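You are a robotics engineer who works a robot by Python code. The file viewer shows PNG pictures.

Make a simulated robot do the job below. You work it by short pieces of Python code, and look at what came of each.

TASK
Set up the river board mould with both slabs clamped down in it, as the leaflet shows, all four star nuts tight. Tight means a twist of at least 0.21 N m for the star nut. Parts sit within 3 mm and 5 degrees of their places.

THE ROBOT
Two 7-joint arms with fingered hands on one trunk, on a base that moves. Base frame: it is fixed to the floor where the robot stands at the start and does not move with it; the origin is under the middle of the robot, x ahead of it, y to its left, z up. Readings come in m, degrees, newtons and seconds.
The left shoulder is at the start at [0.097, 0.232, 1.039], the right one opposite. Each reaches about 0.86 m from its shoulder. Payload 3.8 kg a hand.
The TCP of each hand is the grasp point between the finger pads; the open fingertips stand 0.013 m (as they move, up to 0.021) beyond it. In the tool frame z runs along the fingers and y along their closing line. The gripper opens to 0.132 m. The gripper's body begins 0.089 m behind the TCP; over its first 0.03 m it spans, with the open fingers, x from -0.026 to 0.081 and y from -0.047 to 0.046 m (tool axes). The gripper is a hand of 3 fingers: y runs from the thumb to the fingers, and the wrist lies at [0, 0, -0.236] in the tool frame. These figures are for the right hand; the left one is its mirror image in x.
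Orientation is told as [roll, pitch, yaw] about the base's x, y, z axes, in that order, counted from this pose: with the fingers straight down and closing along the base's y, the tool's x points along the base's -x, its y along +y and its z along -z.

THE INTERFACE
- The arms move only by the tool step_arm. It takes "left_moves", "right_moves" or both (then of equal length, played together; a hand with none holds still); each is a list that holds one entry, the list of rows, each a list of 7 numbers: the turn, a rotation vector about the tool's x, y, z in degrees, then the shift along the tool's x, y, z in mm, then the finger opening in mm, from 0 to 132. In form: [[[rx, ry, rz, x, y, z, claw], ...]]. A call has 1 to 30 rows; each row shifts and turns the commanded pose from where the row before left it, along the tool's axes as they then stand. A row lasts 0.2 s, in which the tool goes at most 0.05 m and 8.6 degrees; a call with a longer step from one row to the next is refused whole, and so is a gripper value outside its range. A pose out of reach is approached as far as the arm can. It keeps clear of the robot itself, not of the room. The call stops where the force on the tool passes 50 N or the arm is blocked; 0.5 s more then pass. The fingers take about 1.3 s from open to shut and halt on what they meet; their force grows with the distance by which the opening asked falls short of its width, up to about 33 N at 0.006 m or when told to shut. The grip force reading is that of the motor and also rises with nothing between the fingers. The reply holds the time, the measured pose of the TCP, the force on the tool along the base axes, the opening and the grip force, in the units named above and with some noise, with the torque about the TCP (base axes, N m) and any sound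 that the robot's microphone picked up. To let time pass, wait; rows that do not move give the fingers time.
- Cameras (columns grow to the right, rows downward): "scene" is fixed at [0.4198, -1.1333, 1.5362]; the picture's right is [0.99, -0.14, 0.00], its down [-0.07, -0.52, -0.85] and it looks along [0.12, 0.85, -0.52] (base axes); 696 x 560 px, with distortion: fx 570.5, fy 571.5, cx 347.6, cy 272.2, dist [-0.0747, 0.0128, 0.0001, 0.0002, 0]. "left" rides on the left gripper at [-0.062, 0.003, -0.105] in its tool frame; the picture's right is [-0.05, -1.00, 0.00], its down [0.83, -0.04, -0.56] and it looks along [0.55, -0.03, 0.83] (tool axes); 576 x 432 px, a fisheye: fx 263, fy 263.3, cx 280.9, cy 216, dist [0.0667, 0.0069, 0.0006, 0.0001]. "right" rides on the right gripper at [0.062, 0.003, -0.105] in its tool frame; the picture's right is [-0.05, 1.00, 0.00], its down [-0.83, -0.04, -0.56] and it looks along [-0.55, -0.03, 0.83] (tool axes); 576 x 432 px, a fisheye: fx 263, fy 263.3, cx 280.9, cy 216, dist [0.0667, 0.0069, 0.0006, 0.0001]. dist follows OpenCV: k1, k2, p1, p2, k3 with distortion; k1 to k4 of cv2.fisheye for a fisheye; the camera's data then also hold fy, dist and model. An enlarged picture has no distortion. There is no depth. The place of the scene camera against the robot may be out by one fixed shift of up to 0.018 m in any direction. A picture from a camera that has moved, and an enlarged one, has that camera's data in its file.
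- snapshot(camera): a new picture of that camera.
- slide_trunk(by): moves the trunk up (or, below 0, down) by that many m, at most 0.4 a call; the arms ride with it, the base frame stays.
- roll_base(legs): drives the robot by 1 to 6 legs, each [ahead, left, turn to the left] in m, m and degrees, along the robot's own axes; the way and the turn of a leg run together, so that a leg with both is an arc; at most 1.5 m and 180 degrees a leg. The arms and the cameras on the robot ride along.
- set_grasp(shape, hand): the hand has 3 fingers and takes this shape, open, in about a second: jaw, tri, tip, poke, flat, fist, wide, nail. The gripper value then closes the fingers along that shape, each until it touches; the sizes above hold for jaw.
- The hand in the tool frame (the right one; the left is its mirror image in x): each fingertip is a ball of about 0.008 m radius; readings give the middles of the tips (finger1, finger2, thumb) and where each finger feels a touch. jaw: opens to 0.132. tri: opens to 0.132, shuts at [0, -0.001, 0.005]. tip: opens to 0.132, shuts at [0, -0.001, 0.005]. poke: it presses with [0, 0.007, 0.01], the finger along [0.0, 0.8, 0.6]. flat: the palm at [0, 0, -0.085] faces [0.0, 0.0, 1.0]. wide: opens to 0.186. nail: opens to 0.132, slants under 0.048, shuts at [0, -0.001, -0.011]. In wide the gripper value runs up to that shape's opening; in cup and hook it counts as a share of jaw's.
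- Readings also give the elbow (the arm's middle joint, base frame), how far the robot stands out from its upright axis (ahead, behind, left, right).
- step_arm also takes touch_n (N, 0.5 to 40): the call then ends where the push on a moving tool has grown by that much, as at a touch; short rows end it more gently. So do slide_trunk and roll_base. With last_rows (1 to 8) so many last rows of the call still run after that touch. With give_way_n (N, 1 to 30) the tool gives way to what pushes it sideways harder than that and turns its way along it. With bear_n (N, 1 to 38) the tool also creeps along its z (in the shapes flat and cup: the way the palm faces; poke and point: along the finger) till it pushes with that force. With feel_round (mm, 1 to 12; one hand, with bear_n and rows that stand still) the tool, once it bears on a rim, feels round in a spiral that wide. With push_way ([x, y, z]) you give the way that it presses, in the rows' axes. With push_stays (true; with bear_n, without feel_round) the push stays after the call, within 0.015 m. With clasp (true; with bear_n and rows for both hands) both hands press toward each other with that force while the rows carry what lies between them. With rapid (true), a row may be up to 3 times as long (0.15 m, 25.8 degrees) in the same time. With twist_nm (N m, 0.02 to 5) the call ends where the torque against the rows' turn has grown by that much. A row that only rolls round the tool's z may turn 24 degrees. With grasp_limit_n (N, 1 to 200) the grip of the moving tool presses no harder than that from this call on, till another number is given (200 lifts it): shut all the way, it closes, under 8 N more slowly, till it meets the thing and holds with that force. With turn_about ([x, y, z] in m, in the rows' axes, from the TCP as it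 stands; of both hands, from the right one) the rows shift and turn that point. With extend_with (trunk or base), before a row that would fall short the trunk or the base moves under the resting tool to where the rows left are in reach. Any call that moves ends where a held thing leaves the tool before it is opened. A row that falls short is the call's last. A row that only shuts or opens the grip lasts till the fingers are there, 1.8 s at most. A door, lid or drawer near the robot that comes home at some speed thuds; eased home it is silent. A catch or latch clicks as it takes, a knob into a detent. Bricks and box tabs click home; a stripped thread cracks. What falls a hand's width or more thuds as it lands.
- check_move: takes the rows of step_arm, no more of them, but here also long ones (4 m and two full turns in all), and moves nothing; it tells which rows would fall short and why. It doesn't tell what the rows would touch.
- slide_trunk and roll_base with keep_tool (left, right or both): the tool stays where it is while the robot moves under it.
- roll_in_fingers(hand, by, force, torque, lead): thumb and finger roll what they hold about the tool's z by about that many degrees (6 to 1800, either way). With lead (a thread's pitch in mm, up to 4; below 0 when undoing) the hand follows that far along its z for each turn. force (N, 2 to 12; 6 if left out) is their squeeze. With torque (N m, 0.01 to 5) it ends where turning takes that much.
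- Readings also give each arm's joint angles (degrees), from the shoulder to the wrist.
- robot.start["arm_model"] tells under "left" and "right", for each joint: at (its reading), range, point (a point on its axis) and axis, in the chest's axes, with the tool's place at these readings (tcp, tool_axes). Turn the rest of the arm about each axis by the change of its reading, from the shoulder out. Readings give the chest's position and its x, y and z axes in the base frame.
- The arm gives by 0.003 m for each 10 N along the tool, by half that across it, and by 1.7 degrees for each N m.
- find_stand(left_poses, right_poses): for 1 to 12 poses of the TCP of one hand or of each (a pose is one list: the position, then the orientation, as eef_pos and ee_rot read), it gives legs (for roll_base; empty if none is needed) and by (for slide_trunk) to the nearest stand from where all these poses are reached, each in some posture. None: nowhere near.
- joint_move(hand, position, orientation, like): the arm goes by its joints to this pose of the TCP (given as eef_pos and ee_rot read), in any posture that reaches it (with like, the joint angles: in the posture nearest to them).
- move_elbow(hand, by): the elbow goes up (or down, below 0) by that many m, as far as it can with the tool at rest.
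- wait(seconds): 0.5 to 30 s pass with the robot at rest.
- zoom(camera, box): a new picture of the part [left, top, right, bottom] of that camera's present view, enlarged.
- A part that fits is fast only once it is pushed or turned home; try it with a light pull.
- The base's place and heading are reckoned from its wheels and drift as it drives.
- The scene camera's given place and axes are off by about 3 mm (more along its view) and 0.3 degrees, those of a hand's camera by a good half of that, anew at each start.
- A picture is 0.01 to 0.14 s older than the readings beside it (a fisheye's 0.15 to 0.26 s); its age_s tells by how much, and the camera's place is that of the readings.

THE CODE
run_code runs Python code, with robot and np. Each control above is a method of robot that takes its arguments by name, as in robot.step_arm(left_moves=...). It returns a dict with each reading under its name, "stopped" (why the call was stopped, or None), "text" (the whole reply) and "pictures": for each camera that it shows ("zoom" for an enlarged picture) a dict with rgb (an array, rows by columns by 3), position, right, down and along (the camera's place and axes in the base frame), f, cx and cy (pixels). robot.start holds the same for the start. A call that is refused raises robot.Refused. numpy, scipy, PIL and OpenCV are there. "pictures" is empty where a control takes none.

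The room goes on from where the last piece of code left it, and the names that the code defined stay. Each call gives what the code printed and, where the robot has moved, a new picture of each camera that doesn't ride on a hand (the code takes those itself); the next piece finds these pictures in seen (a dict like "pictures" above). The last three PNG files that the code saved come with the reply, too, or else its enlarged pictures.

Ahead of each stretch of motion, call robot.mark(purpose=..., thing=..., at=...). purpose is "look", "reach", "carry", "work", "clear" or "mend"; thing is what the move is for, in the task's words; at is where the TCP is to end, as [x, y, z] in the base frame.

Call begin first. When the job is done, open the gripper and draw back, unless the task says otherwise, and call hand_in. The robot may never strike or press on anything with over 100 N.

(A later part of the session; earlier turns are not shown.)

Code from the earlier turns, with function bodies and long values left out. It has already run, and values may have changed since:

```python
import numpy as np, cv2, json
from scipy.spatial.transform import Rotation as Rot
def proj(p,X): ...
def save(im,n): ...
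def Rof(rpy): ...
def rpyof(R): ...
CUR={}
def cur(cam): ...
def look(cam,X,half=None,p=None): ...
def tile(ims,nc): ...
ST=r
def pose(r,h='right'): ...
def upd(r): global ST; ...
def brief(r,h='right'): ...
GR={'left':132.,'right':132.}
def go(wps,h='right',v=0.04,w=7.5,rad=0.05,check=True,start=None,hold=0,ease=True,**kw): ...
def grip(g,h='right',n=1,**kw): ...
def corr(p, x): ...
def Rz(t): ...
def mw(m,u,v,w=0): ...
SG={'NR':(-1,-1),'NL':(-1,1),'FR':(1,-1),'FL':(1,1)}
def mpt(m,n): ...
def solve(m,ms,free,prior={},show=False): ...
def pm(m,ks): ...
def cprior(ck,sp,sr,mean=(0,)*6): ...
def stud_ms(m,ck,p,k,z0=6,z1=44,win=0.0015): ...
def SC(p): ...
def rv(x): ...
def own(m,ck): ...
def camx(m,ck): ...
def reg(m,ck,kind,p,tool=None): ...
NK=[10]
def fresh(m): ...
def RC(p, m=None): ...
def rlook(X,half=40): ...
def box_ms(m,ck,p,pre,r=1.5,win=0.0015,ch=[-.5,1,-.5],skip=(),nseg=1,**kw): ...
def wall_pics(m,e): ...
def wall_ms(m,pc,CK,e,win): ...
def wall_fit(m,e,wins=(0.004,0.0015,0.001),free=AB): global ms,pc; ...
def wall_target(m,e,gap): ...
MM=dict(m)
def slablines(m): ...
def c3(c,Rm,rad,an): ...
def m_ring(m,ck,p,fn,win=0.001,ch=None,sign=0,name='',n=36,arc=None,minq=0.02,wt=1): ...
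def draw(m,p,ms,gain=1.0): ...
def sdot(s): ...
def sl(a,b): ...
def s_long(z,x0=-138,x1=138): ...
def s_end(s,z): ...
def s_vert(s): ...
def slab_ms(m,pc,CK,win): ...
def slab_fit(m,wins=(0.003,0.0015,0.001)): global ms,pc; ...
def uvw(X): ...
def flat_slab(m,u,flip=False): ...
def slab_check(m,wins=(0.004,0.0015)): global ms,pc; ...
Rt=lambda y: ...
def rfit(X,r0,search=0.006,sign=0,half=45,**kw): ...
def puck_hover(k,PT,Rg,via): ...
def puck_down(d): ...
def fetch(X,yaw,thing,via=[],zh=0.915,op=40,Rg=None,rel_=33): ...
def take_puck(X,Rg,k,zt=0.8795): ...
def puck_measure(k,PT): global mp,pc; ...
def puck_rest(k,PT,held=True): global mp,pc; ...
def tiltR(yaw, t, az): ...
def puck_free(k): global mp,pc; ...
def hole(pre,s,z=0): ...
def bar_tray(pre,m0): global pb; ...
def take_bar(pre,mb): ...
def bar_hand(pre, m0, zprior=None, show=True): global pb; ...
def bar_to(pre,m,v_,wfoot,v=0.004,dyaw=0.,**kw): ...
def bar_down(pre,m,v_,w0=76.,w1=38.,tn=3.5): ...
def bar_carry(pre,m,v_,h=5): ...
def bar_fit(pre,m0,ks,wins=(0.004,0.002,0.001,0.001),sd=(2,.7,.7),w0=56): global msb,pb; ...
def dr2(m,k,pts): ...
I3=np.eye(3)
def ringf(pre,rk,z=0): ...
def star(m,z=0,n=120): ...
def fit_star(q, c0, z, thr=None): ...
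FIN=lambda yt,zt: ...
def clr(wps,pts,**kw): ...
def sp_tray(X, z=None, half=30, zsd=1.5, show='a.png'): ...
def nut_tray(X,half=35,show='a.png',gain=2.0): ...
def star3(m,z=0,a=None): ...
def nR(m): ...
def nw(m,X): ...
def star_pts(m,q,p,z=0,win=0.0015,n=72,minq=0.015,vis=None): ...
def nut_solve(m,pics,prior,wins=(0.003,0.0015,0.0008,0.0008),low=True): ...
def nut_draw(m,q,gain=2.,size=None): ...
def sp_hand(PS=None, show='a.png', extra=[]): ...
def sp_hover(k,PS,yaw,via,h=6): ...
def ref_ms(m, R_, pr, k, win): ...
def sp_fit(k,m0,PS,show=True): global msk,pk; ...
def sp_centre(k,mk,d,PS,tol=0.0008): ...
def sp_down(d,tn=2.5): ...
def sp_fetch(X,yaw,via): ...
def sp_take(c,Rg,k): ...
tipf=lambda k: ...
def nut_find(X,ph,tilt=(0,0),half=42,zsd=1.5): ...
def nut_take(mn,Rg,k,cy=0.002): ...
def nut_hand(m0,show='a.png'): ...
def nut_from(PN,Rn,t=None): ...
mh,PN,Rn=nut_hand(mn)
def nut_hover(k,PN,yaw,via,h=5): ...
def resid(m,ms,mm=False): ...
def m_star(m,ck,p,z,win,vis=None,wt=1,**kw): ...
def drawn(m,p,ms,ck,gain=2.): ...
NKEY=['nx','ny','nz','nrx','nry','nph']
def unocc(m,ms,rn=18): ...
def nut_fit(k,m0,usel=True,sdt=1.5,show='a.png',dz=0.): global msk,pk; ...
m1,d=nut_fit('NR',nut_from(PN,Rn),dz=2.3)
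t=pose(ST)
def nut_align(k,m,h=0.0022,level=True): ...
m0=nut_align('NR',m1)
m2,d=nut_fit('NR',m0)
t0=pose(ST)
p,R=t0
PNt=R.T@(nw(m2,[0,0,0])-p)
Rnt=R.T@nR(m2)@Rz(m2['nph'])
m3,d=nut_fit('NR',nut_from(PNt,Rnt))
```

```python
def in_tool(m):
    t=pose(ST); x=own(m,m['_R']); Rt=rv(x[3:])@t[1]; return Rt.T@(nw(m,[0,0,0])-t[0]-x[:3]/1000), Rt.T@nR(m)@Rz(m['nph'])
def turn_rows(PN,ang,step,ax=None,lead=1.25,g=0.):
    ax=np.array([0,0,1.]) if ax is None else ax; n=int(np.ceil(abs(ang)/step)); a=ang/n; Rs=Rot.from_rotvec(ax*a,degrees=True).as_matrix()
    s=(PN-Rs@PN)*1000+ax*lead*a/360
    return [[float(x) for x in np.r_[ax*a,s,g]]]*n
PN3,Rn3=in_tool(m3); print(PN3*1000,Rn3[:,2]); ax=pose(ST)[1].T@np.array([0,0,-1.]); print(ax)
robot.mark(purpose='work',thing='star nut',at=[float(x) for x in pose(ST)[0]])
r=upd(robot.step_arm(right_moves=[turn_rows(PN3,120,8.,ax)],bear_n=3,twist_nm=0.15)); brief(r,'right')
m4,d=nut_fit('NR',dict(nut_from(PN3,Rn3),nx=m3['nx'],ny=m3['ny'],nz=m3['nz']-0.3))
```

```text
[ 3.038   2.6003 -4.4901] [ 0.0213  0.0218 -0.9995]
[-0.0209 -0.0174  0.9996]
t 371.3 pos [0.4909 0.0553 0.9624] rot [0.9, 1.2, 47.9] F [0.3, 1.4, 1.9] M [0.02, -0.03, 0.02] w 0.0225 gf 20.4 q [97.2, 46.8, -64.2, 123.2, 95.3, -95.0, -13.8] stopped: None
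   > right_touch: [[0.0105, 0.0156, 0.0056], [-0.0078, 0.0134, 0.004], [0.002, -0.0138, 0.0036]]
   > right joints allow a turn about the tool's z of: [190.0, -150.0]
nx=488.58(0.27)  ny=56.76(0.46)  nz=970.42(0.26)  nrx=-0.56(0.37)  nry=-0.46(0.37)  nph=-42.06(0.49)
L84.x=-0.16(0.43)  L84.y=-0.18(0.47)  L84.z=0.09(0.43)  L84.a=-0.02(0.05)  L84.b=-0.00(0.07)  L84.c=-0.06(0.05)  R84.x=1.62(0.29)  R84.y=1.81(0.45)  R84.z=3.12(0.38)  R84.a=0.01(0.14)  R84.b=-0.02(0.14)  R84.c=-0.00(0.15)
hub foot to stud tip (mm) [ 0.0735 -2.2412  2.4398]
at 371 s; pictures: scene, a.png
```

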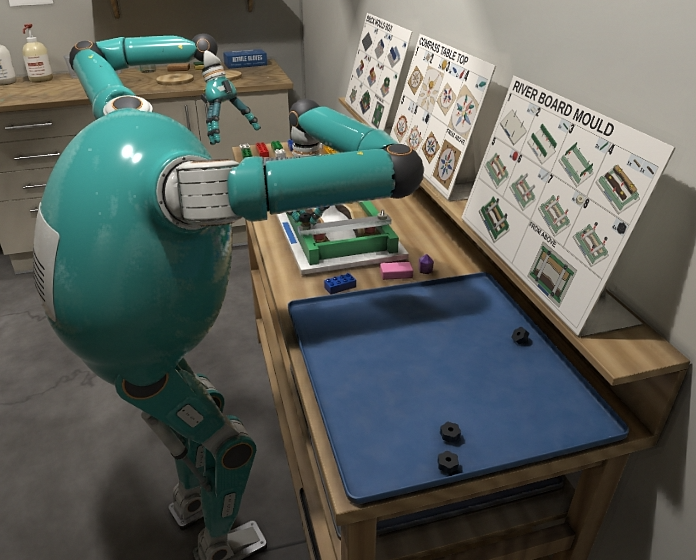

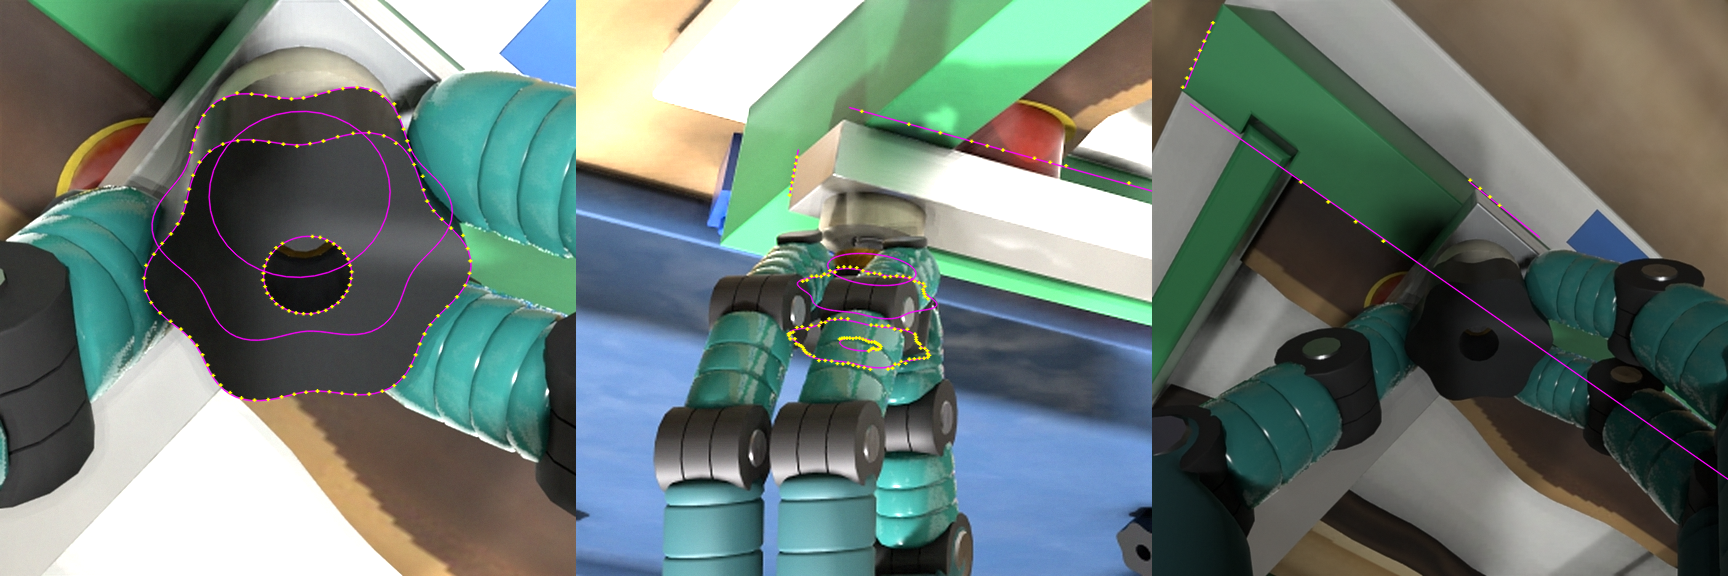

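```python
r=upd(robot.step_arm(right_moves=[turn_rows(PN3,180,8.3,ax)],bear_n=3,twist_nm=0.15)); brief(r,'right')
m4,d=nut_fit('NR',dict(nut_from(PN3,Rn3),nx=m3['nx'],ny=m3['ny'],nz=m3['nz']-0.7))
```

```text
t 376.1 pos [0.4836 0.0539 0.9591] rot [1.0, 1.2, -132.1] F [-0.7, -1.4, 4.1] M [-0.01, 0.04, 0.03] w 0.0228 gf 20.1 q [100.3, 46.5, -67.4, 126.1, 93.9, -93.4, 170.0] stopped: None
   > right_touch: [[0.0101, 0.0162, 0.0056], [-0.0074, 0.0122, 0.0044], [0.0022, -0.0127, 0.0041]]
   > right joints allow a turn about the tool's z of: [0.0, -340.0]
nx=487.73(0.27)  ny=57.27(0.35)  nz=969.24(0.23)  nrx=0.60(0.35)  nry=0.34(0.38)  nph=138.52(0.50)
L85.x=-0.22(0.43)  L85.y=-0.08(0.47)  L85.z=0.11(0.43)  L85.a=-0.04(0.05)  L85.b=-0.00(0.07)  L85.c=-0.06(0.05)  R85.x=0.06(0.28)  R85.y=2.84(0.35)  R85.z=4.82(0.32)  R85.a=0.05(0.15)  R85.b=0.03(0.15)  R85.c=0.04(0.15)
hub foot to stud tip (mm) [ 1.169  -3.1114  3.6245]
at 376 s; pictures: scene, a.png
```

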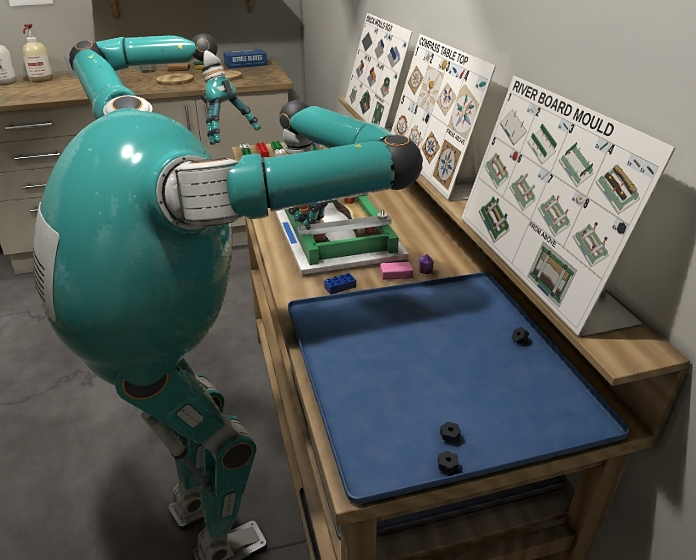

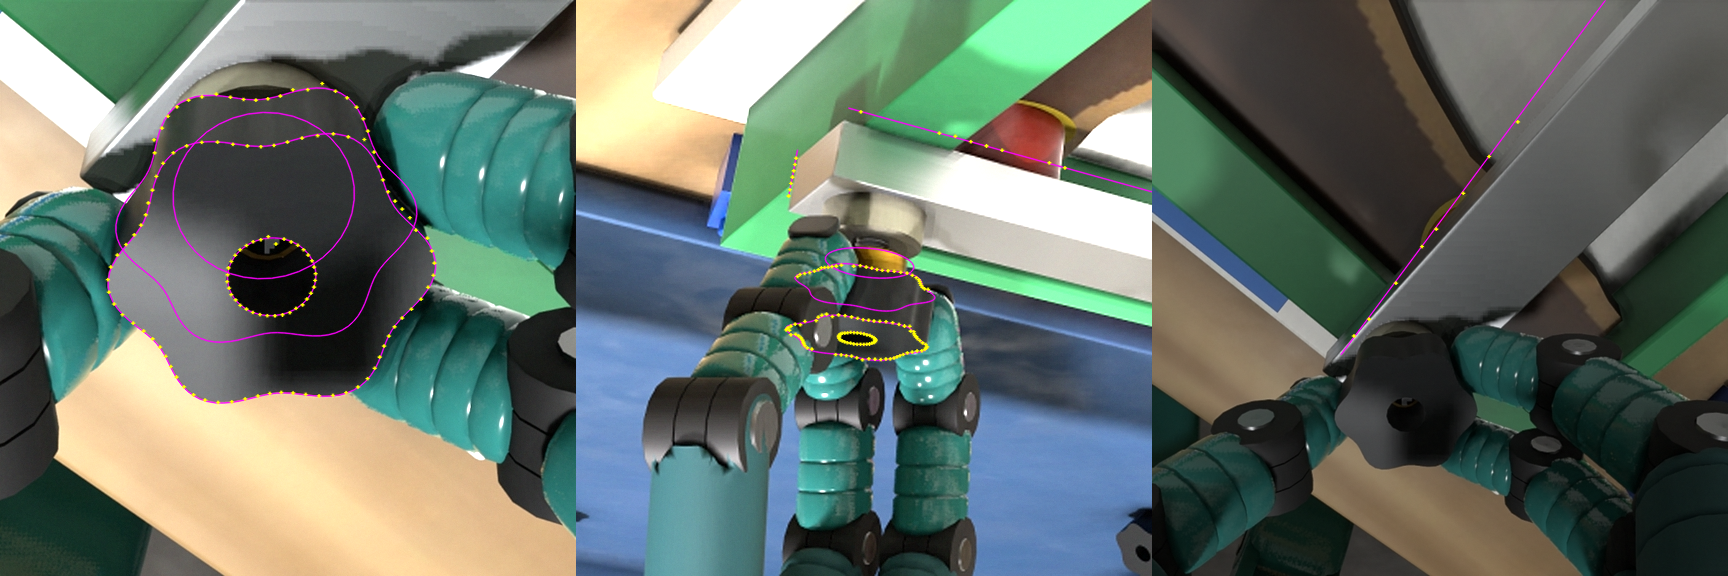

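```python
def nut_h(k,z0,ph=None,show=None):
    # height (and lobe angle) of a nut on its stud, from the left camera
    m=dict(MM); NK[0]+=1; L='L%d'%NK[0]; reg(m,L,'left',cur('left')); S_=mpt(m,'s'+k); dist=np.linalg.norm(S_-CUR['left']['position'])
    p=look('left',S_+[0,0,0.003],max(12,8/dist)); m.update(nx=S_[0]*1000,ny=S_[1]*1000,nz=z0,nrx=0.,nry=0.,nph=ph or 0.); holef=lambda m:(nw(m,[0,0,0]),nR(m),0.0043)
    azl=np.arctan2(*(CUR['left']['position']-S_)[[1,0]])
    for win in (0.002,0.0015,0.001,0.0007):
        ms=m_ring(m,L,p,holef,win,None,1,'i')
        if ph is not None: ms+=m_star(m,L,p,0,win,wt=0.7)+m_star(m,L,p,-12,win,vis=lambda a:np.cos(a-azl)>0.2,wt=0.7)
        m=solve(m,ms,[],{'nz':(z0,3),'nx':(S_[0]*1000,0.2),'ny':(S_[1]*1000,0.2),**({'nph':(ph,15)} if ph is not None else {})})
    print(k,'top w %.2f  ph %.1f'%(m['nz']-MM['z'],m['nph'])); im=drawn(m,p,ms,L,2.)
    if show: save(im,show)
    return m['nz'],im
z1,im1=nut_h('NR',968.3,138.)
p,R=pose(ST); Xn=p+R@PN3
grip(42)
Rg=Rof([0,0,-12]); tp=Xn-Rg@[0,0.001,-0.002]
r=go([(tp,Rg,42)],v=0.01,w=8.3,hold=1)
z2,im2=nut_h('NR',z1,138.)
mh,PNx,Rnx=nut_hand(dict(nx=Xn[0]*1000,ny=Xn[1]*1000,nz=Xn[2]*1000,nrx=0.,nry=0.,nph=138.))
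save(tile([im1,im2],2),'b.png')
```

```text
NR top w 87.78  ph 150.4
t 377.9 pos [0.4836 0.0539 0.9591] rot [1.0, 1.2, -132.2] F [-0.2, -0.2, 0.0] M [0.01, -0.01, 0.01] w 0.0423 gf 0.0 q [100.3, 46.5, -67.4, 126.1, 93.9, -93.4, 170.1] stopped: None
   > right joints allow a turn about the tool's z of: [0.0, -340.0]
   tips [[0.0119, 0.0291, 0.0053], [-0.0115, 0.0287, 0.0054], [-0.0003, -0.0305, 0.0042]]
t 381.3 pos [0.4879 0.0522 0.9623] rot [-0.1, -0.1, -11.6] F [-0.2, -0.2, -0.4] M [-0.02, 0.01, -0.02] w 0.0424 gf 0.1 q [97.7, 46.5, -64.0, 125.0, 94.6, -95.8, 47.7] stopped: None
   > right joints allow a turn about the tool's z of: [120.0, -220.0]
NR top w 88.17  ph 138.4
nx=488.43(0.12)  ny=54.32(0.05)  nz=965.09(0.23)  nrx=-0.02(0.47)  nry=0.10(0.37)  nph=140.80(0.42)
in tool [-0.0937  2.1801 -2.7904] axis [-0.0035 -0.001  -1.    ] lobe az 27.602593817290582
at 381 s; pictures: scene, a.png, b.png
```

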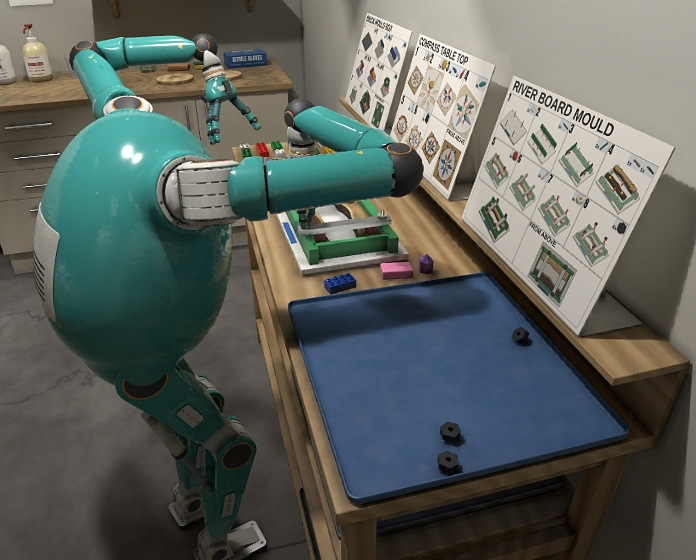

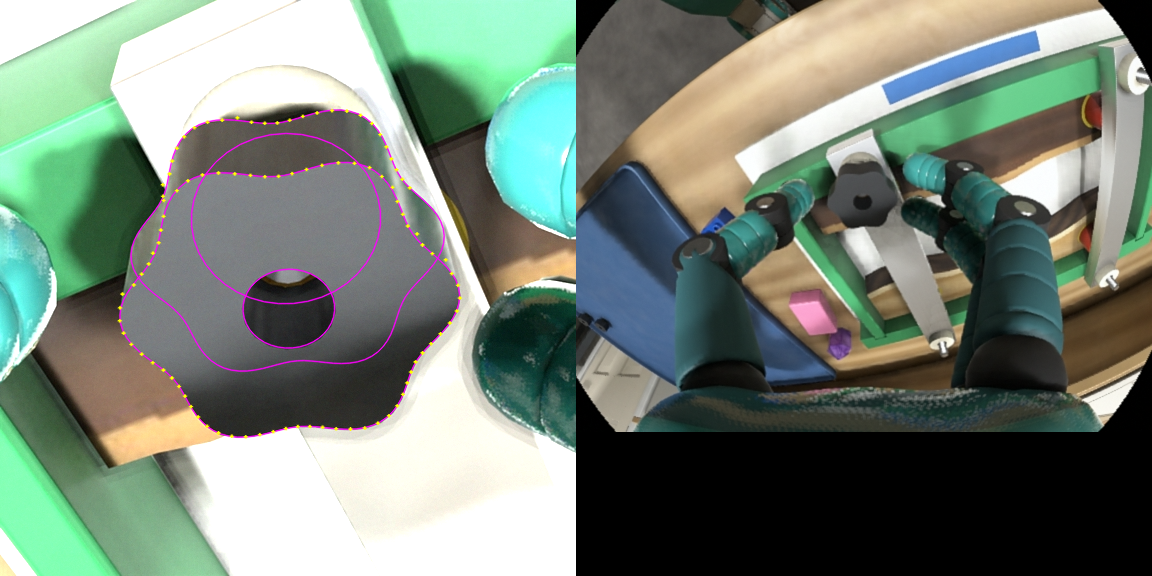

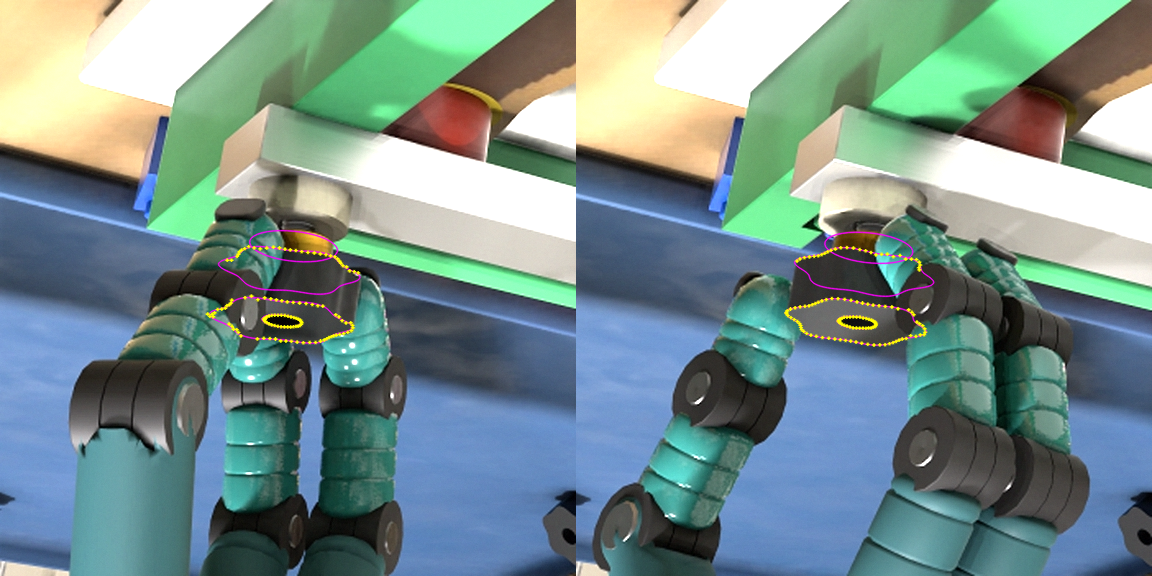

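```python
p,R=pose(ST); r=go([(p+R@[PNx[0],PNx[1]-0.0006,0],R,42)],v=0.003)
r=upd(robot.roll_in_fingers(hand='right',by=720,force=6,torque=0.1,lead=1.25)); print(r['text'])
z3,im=nut_h('NR',z2-2.5,None)
cur('right'); save(tile([im,np.clip(rlook(pose(ST)[0],62)['rgb']*1.5,0,255).astype(np.uint8)],2),'b.png')
```

```text
t 381.9 pos [0.4877 0.0541 0.9632] rot [-0.1, -0.2, -11.7] F [0.1, 0.0, 0.1] M [0.0, 0.0, 0.02] w 0.0424 gf 0.0 q [97.7, 46.3, -64.1, 124.7, 94.4, -95.7, 47.8] stopped: None
   > right joints allow a turn about the tool's z of: [120.0, -220.0]
clock: 448.8
left_eef_pos: [0.33, 0.4205, 1.0567]
left_ee_rot: [-0.2, 25.2, 131.3]
left_force: [-0.9, 0.4, -0.7]
left_mean force: [-0.04, -0.27, 0.16]
left_moment: [-0.02, 0.0, 0.04]
left_grip_width: 0.132
left_finger_force: 0.0
left_shape: jaw
left_fingertips: [[-0.0115, 0.0739, 0.0057], [0.0121, 0.0744, 0.0047], [0.0001, -0.0754, 0.0031]]
left_joint angles: [107.0, 117.1, -83.3, 119.0, -51.4, 74.5, 37.2]
left_elbow: [-0.0336, 0.4612, 1.2566]
right_eef_pos: [0.4874, 0.0525, 0.9593]
right_ee_rot: [-0.2, 0.0, -11.9]
right_force: [0.5, 0.1, -0.1]
right_mean force: [0.21, 0.25, 0.21]
right_moment: [0.01, -0.01, 0.02]
right_grip_width: 0.0326
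right_finger_force: 0.1
right_shape: tip
right_fingertips: [[0.012, 0.0244, 0.0065], [-0.0125, 0.0253, 0.0063], [0.0001, -0.0261, 0.0038]]
right_joint angles: [90.9, 42.8, -57.1, 124.4, 91.2, -103.0, 48.0]
right_elbow: [0.6337, -0.1971, 1.1291]
trunk travel left (down, up): [-0.446, 0.035]
robot x, y, heading: [0.1595, -0.053, 26.7]
stands out: [0.45, 0.28, 0.618, 0.407]
chest position: [0.1708, -0.0471, 1.151]
chest axes: [[0.8594, 0.4309, -0.2752], [-0.4482, 0.8939, 0.0], [0.246, 0.1233, 0.9614]]
fingers rolled: 720.0
strokes: 10
NR top w 85.19  ph 0.0
at 449 s; pictures: scene, b.png
```

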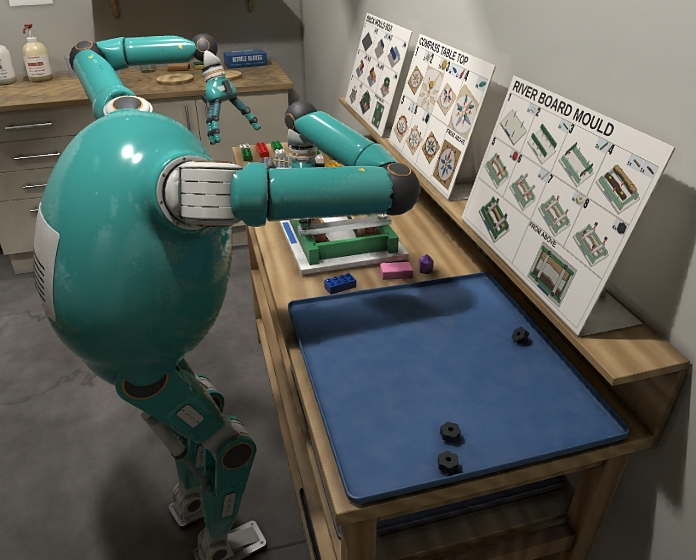

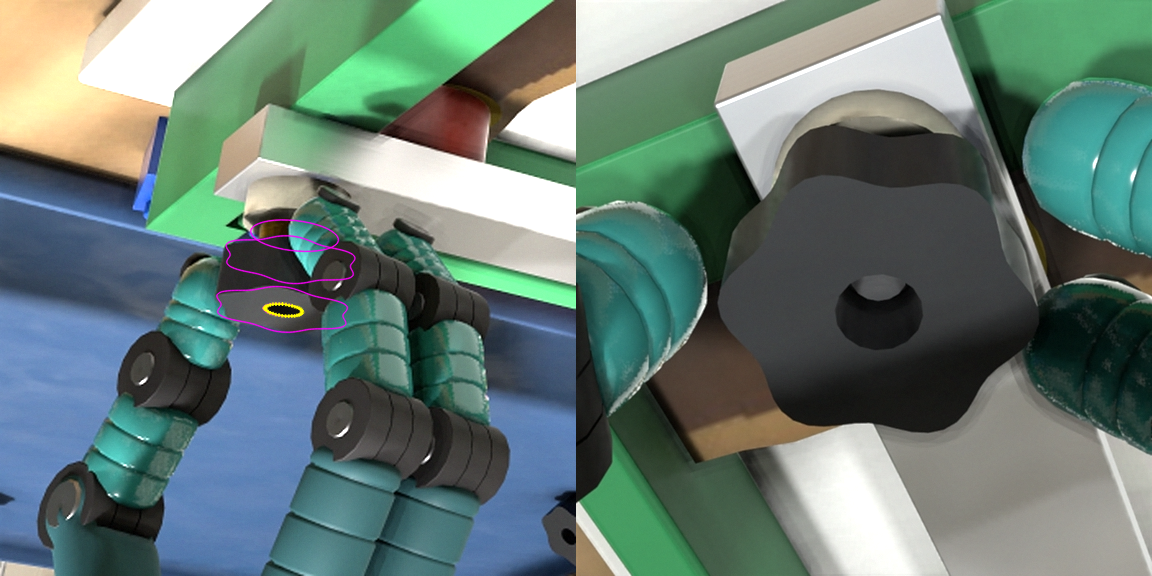

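```python
GR['right']=33
for PNq,st in (([0,0.002,0],24),([0,0,0],24),([0,0.002,0],15)):
    try: print(st,PNq,robot.check_move(right_moves=[turn_rows(np.array(PNq),-48,st,g=40.)])['text'][:80])
    except robot.Refused as e: print('REF',e)
X=pose(ST)[0]+[0,0,0.0025]
best=None
for ph0 in (0,20,40):
    mh,PNx,Rnx=nut_hand(dict(nx=X[0]*1000,ny=X[1]*1000,nz=X[2]*1000,nrx=0.,nry=0.,nph=ph0),show=None)
    if best is None or mh['_sd']['nph']<best[0]['_sd']['nph']: best=(mh,PNx,Rnx)
mh,PNx,Rnx=nut_hand(best[0])
```

```text
24 [0, 0.002, 0] every row is in reach
right fingertips at the last pose, as now bent (base frame
24 [0, 0, 0] every row is in reach
right fingertips at the last pose, as now bent (base frame
15 [0, 0.002, 0] every row is in reach
right fingertips at the last pose, as now bent (base frame
nx=487.65(0.12)  ny=53.96(0.06)  nz=963.49(0.24)  nrx=0.34(0.48)  nry=0.03(0.37)  nph=11.11(0.41)
in tool [ 0.0599  1.4656 -4.1964] axis [-0.0017 -0.0091 -1.    ] lobe az 36.991992521734744
nx=487.65(0.12)  ny=53.96(0.06)  nz=963.49(0.24)  nrx=0.35(0.48)  nry=0.05(0.37)  nph=11.18(0.41)
in tool [ 0.0569  1.4701 -4.1966] axis [-0.0021 -0.0093 -1.    ] lobe az 36.92101954124459
nx=484.72(0.18)  ny=54.77(0.09)  nz=964.72(0.38)  nrx=-0.73(0.86)  nry=-0.22(0.62)  nph=43.48(0.69)
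in tool [ 3.0915  1.6484 -5.4232] axis [ 0.0063  0.0081 -0.9999] lobe az 4.623016895825387
nx=487.59(0.12)  ny=54.01(0.06)  nz=963.68(0.24)  nrx=0.39(0.48)  nry=0.05(0.37)  nph=11.16(0.41)
in tool [ 0.1281  1.5032 -4.3853] axis [-0.0022 -0.01   -0.9999] lobe az 36.937976985781404
at 449 s; pictures: scene, a.png
```

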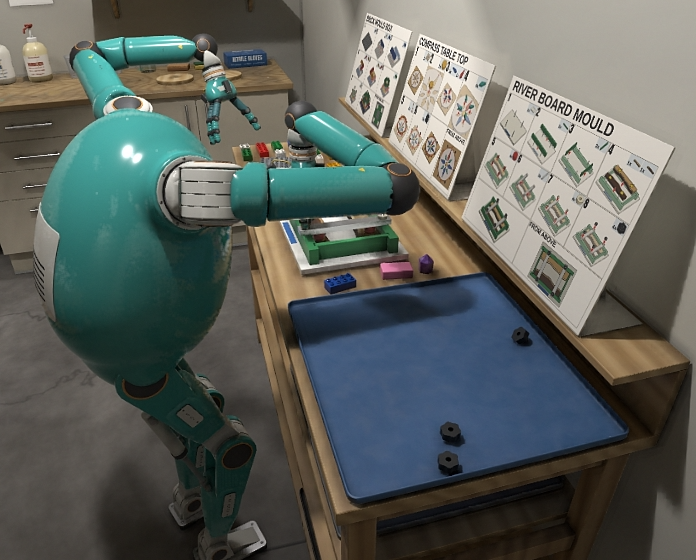

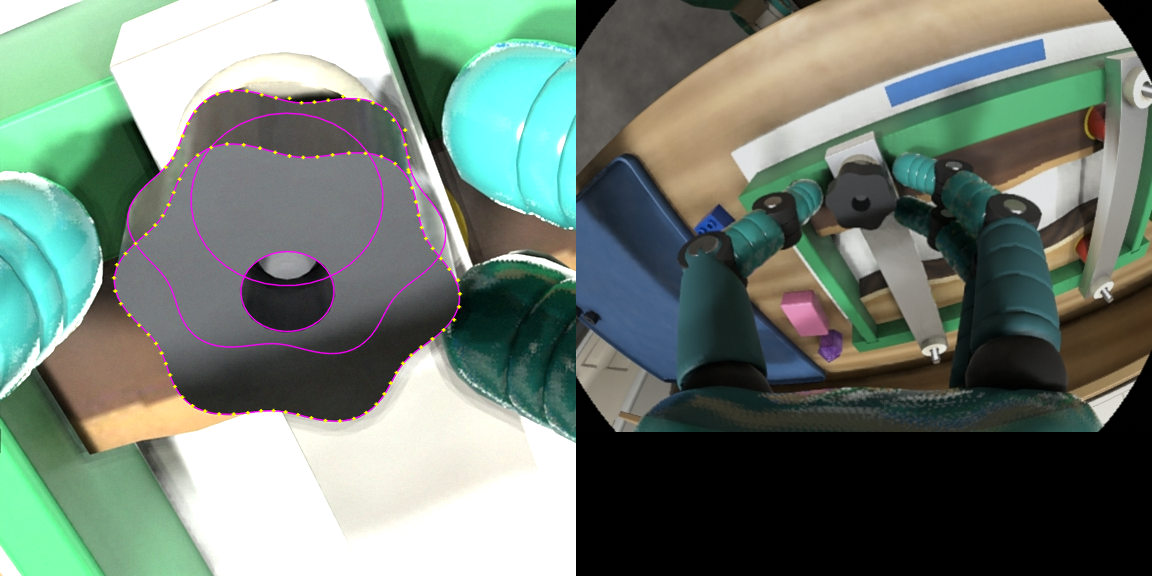

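```python
def q7(): 
    k=[k for k in ST if k.startswith('right') and 'joint' in k and 'angles' in k][0]; return ST[k][6]
def roll_rows(PN,ang,step,g,lead=1.25,extra=(0,0,0),ease=True):
    n=int(np.ceil(abs(ang)/step+(0.9 if ease else 0))); w=np.ones(n)
    if ease and n>=4: w[0]=0.6; w[-1]=0.5
    A=ang*w/w.sum(); rows=[]; Rc=I3.copy(); ex=np.array(extra,float)
    for a,f in zip(A,w/w.sum()):
        Rs=Rot.from_rotvec([0,0,a],degrees=True).as_matrix(); s=(PN-Rs@PN)*1000+[0,0,lead*a/360]+ex*f*1000
        PN=PN-Rs.T@ex*f if False else PN
        rows.append([0.,0.,float(a),float(s[0]),float(s[1]),float(s[2]),float(g)])
    return rows
def regrip(PNnow,ang,PNw=np.array([0,0.0022,-0.0027]),gl=9,op=40):
    # open, roll back about the nut by ang (negative), ending with the nut at PNw in the tool; shut
    n=int(np.ceil(abs(ang)/24+0.9)); w=np.ones(n)
    if n>=4: w[0]=0.6; w[-1]=0.5
    f=np.r_[0,np.cumsum(w)/w.sum()]; rows=[[0.]*6+[float(op)]]
    for i in range(n):
        a=ang*(f[i+1]-f[i]); Rs=Rot.from_rotvec([0,0,a],degrees=True).as_matrix(); P0=PNnow+(PNw-PNnow)*f[i]; P1=PNnow+(PNw-PNnow)*f[i+1]
        rows.append([0.,0.,float(a)]+[float(x) for x in (P0-Rs@P1)*1000]+[float(op)])
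    r=upd(robot.step_arm(right_moves=[rows+[[0.]*7]],grasp_limit_n=gl)); GR['right']=0; return r
def show_r(r):
    print('t %.1f'%r['clock'],np.round(r['right_eef_pos'],4),'F',r['right_force'],'M',r['right_moment'],'w',r['right_grip_width'],'gf',r['right_finger_force'],'q7',q7(),r['stopped'] or '',[l for l in r['text'].split('\n') if 'sound' in l or 'heard' in l])
PW=np.array([0,0.0022,-0.0027])
try:
    r=regrip(PNx,-173); show_r(r)
    r=upd(robot.step_arm(right_moves=[roll_rows(PW,280,24,0)],twist_nm=0.12)); show_r(r)
except robot.Refused as e: print('REF',e)
z4,im=nut_h('NR',z3-1.0,None,'b.png')
```

```text
t 452.9 [0.4884 0.0563 0.9613] F [0.5, 0.8, 0.4] M [-0.03, 0.02, -0.01] w 0.0239 gf 6.3 q7 -125.3  []
t 456.0 [0.4854 0.0558 0.96  ] F [0.4, -3.1, 0.6] M [-0.02, 0.01, 0.04] w 0.0226 gf 9.0 q7 154.8  []
NR top w 84.27  ph 0.0
at 456 s; pictures: scene, b.png
```

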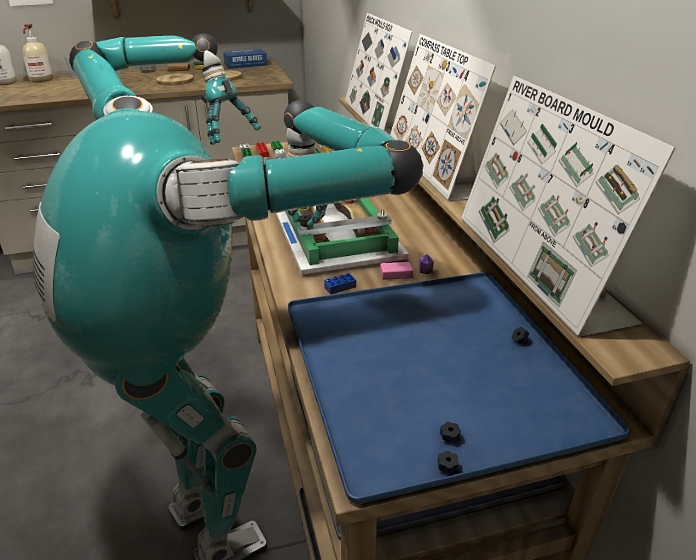

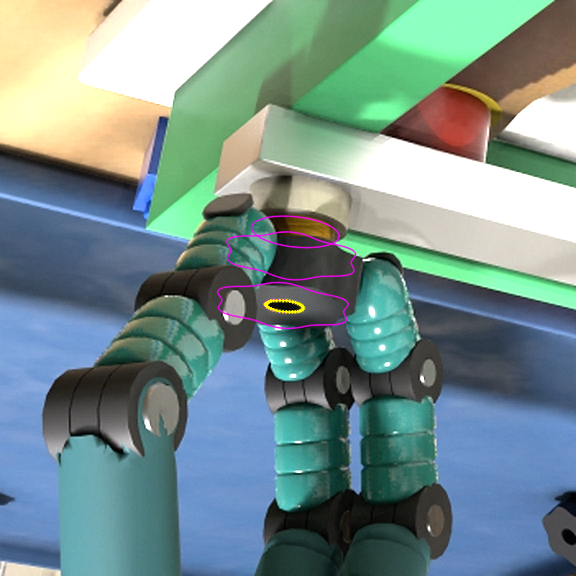

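```python
def stroke(k,z,back=-300,fwd=300,step=24,PNnow=None,gl=9,tw=0.12):
    r=regrip(PW if PNnow is None else PNnow,back,gl=gl); show_r(r); a0=q7()
    r=upd(robot.step_arm(right_moves=[roll_rows(PW,fwd,step,0)],twist_nm=tw)); show_r(r)
    z2,im=nut_h(k,z-1.25*(q7()-a0)/360,None); return r,z2,im
z=z4; ims=[]
for i in range(3):
    r,z,im=stroke('NR',z); ims.append(im)
    if r['stopped']: break
save(tile(ims,3),'b.png')
```

```text
t 461.7 [0.4892 0.0567 0.9572] F [-0.3, 1.1, 0.1] M [0.0, -0.02, -0.02] w 0.0246 gf 8.7 q7 -145.2  []
t 463.9 [0.4877 0.0513 0.9571] F [-3.4, -0.6, 0.8] M [-0.03, -0.01, -0.06] w 0.0248 gf 8.3 q7 15.6 stopped in row 9 (right hand): the torque grew by the amount asked; the commanded pose is now the measured one []
NR top w 83.42  ph 0.0
at 464 s; pictures: scene, b.png
```

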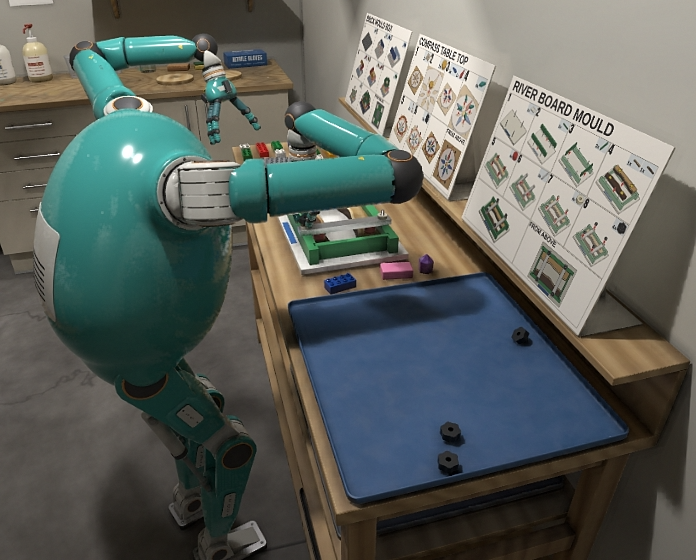

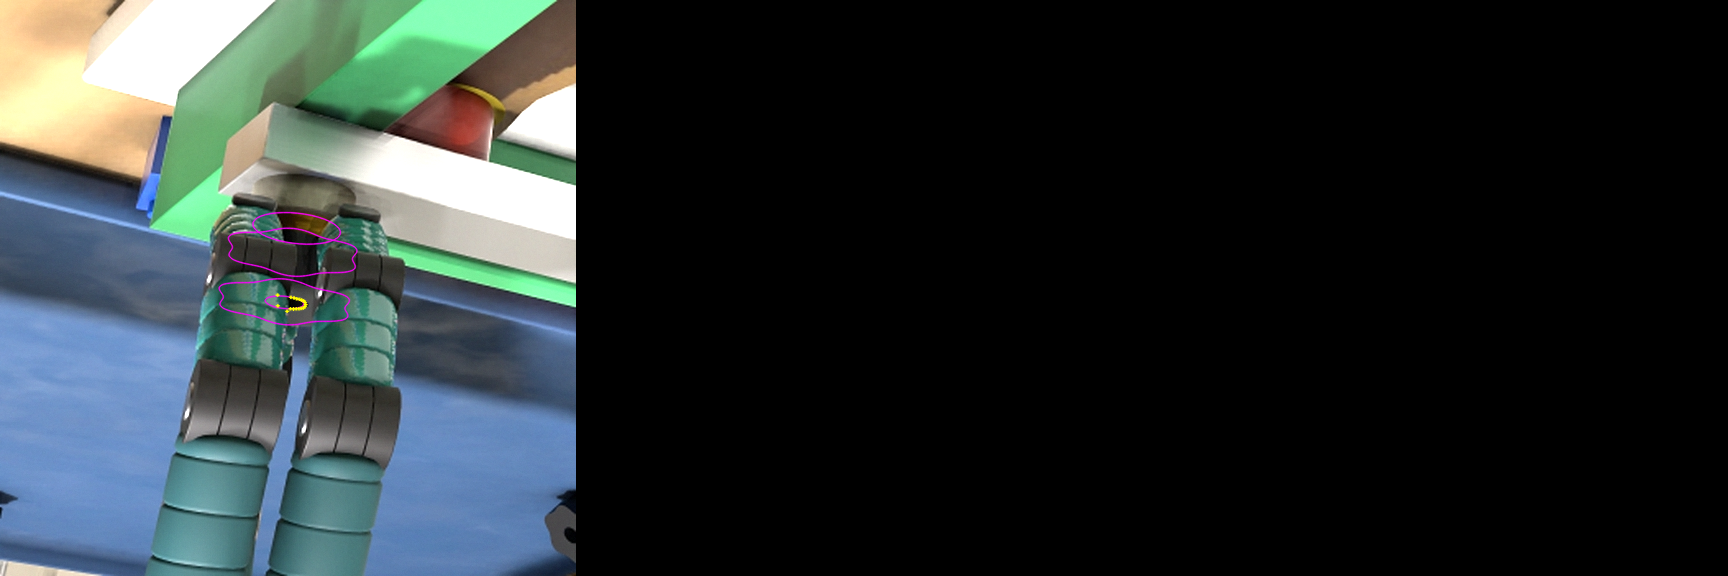

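```python
cur('scene'); cur('left'); cur('right')
a=look('left',mw(MM,-95,-90,66),8); b=look('scene',mw(MM,-95,-90,66),14)
save(tile([np.clip(a['rgb']*2.,0,255).astype(np.uint8),np.clip(b['rgb']*2.5,0,255).astype(np.uint8)],2),'b.png')
X=pose(ST)[0]+[0,0,0.004]; yw=rpyof(pose(ST)[1])[2]; print(yw)
mh,PNx,Rnx=nut_hand(dict(nx=X[0]*1000,ny=X[1]*1000,nz=X[2]*1000,nrx=0.,nry=0.,nph=yw-90)); print(ST['right_touch'] if 'right_touch' in ST else None)
```

```text
20.699999999999996
nx=488.47(0.22)  ny=51.97(0.10)  nz=961.15(0.40)  nrx=1.52(0.75)  nry=-3.52(0.77)  nph=-67.82(0.76)
in tool [-0.9463  0.3541 -4.0555] axis [ 0.0703 -0.0031 -0.9975] lobe az 28.521542383527148
[[0.0076, 0.0139, 0.0031], [-0.009, 0.016, 0.005], [0.001, -0.0131, 0.0041]]
at 464 s; pictures: b.png, a.png
```

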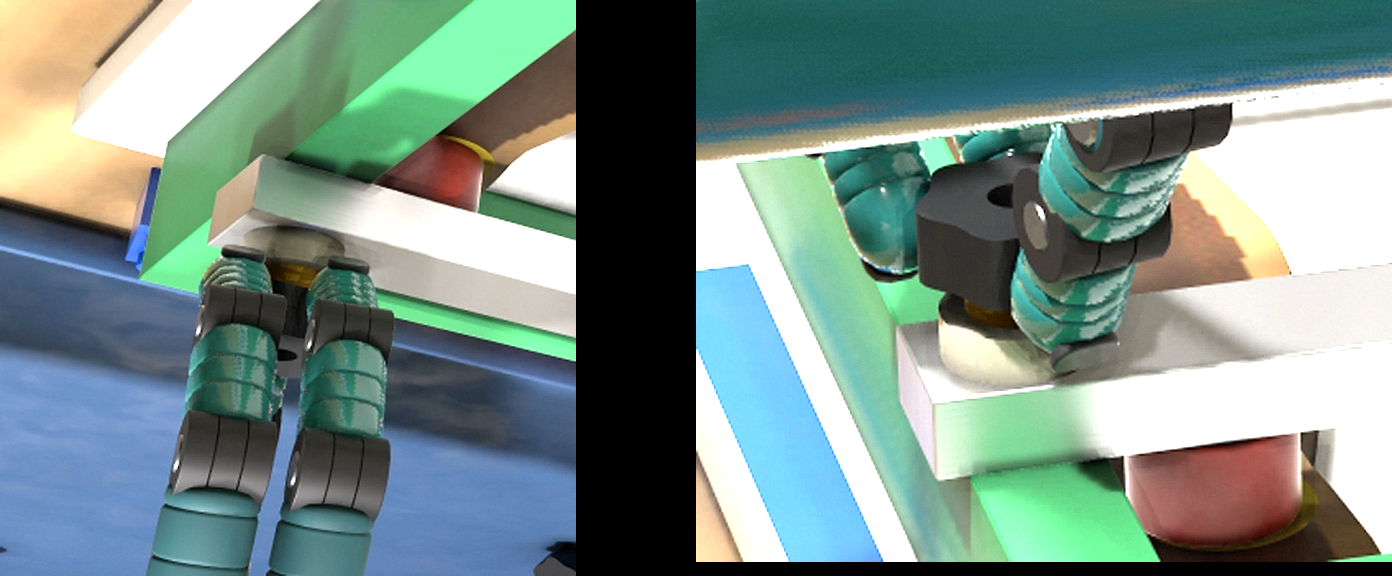

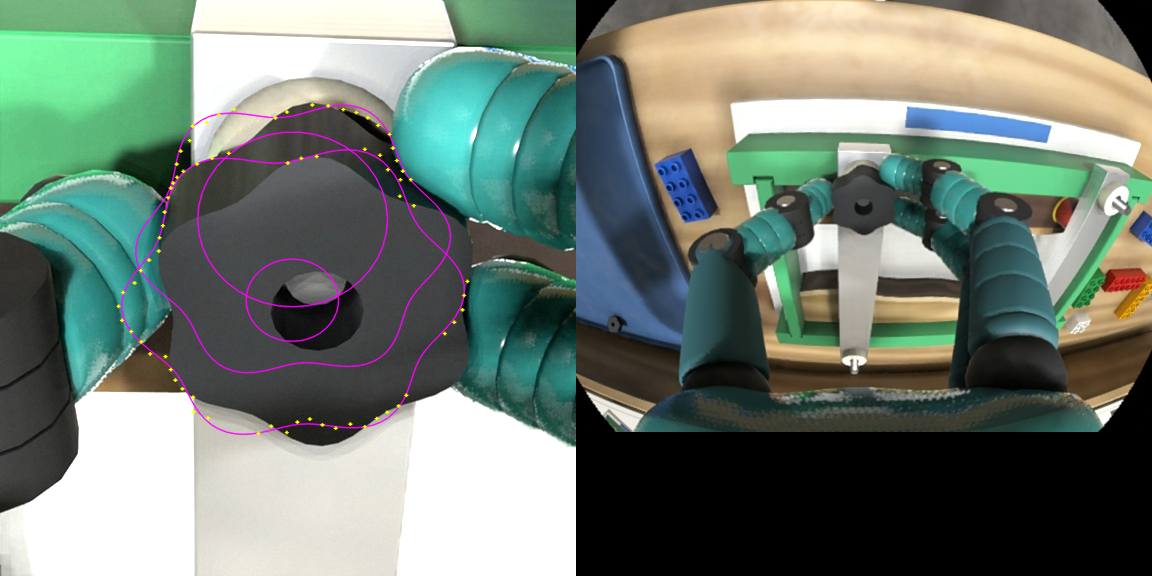

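```python
ims=[]
for q,g_ in ((SC(b),2.5),(corr(a,camx(m3,m3['_L'])),2.0)):
    c0=proj(q,mw(MM,-95,-90,66)); s=4; x0,y0=int(c0[0]-100),int(c0[1]-100)
    im=cv2.resize(np.clip(q['rgb'][y0:y0+200,x0:x0+200]*g_,0,255).astype(np.uint8),None,fx=s,fy=s,interpolation=cv2.INTER_CUBIC)
    for r_,w_,col in ((12,54.1,(255,0,0)),(12,62.1,(255,0,0)),(8,62.1,(0,0,255)),(8,64.6,(0,255,0))):
        uv=(proj(q,c3(mw(MM,-95,-90,w_),I3,r_/1000,np.linspace(0,6.2832,40)))-[x0,y0]+0.5)*s-0.5
        for u in uv: cv2.circle(im,tuple(int(round(x)) for x in u),2,col,-1)
    ims.append(im)
save(np.hstack(ims),'b.png')
```

```text
at 464 s; pictures: b.png
```

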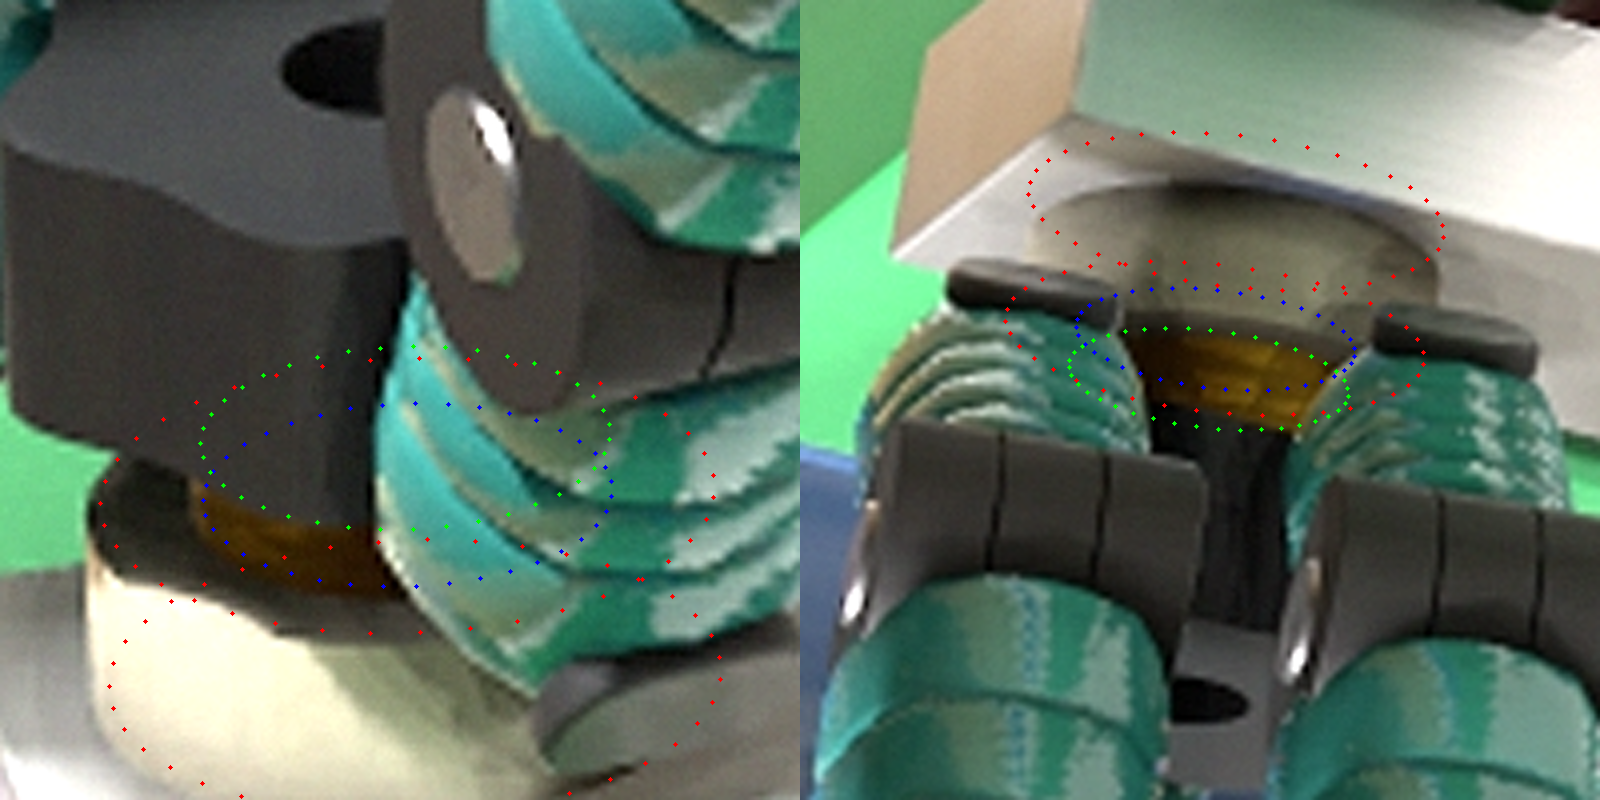

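```python
r=upd(robot.step_arm(right_moves=[[[0.]*7]*2],grasp_limit_n=28)); show_r(r); a0=q7()
PNc=np.array([0.,0.002,-0.004])
r=upd(robot.step_arm(right_moves=[roll_rows(PNc,45,1.5,0,lead=0,ease=False)],twist_nm=0.27)); show_r(r); print(q7()-a0); print(r['text'])
```

```text
t 464.6 [0.4877 0.0512 0.9569] F [-2.0, -1.9, 0.0] M [0.04, -0.02, 0.0] w 0.0238 gf 27.6 q7 15.5  []
t 469.6 [0.4841 0.0523 0.9562] F [-1.8, -0.9, 0.1] M [0.0, -0.03, 0.21] w 0.0227 gf 28.3 q7 32.5 stopped in row 13 (right hand): the torque grew by the amount asked; the commanded pose is now the measured one []
17.0
clock: 469.6
left_eef_pos: [0.3298, 0.4205, 1.0567]
left_ee_rot: [-0.2, 25.2, 131.3]
left_force: [-0.1, 0.4, 0.1]
left_moment: [-0.02, -0.03, 0.01]
left_grip_width: 0.132
left_finger_force: 0.0
left_shape: jaw
left_fingertips: [[-0.0115, 0.0739, 0.0057], [0.0121, 0.0744, 0.0047], [0.0001, -0.0754, 0.0031]]
left_joint angles: [107.0, 117.2, -83.2, 119.1, -51.3, 74.6, 37.2]
left_elbow: [-0.0342, 0.4605, 1.2553]
right_eef_pos: [0.4841, 0.0523, 0.9562]
right_ee_rot: [0.2, 0.5, 4.2]
right_force: [-1.8, -0.9, 0.1]
right_moment: [0.0, -0.03, 0.21]
right_grip_width: 0.0227
right_finger_force: 28.3
right_shape: tip
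right_fingertips: [[0.0108, 0.0147, 0.0041], [-0.0116, 0.0219, 0.0052], [-0.0006, -0.0173, 0.0024]]
right_touch: [[0.0068, 0.0126, 0.0047], [-0.0109, 0.0169, 0.0048], [-0.0007, -0.0124, 0.0034]]
right_joint angles: [95.6, 45.7, -62.5, 125.5, 93.5, -96.9, 32.5]
right_elbow: [0.6396, -0.2009, 1.1562]
right joints allow a turn about the tool's z of: [140.0, -200.0]
trunk travel left (down, up): [-0.446, 0.036]
robot x, y, heading: [0.1595, -0.053, 26.7]
stands out: [0.449, 0.28, 0.618, 0.41]
chest position: [0.1714, -0.0469, 1.1497]
chest axes: [[0.8592, 0.4307, -0.2763], [-0.4482, 0.8939, -0.0001], [0.247, 0.124, 0.9611]]
stopped in row 13 (right hand): the torque grew by the amount asked; the commanded pose is now the measured one
at 470 s; pictures: scene
```

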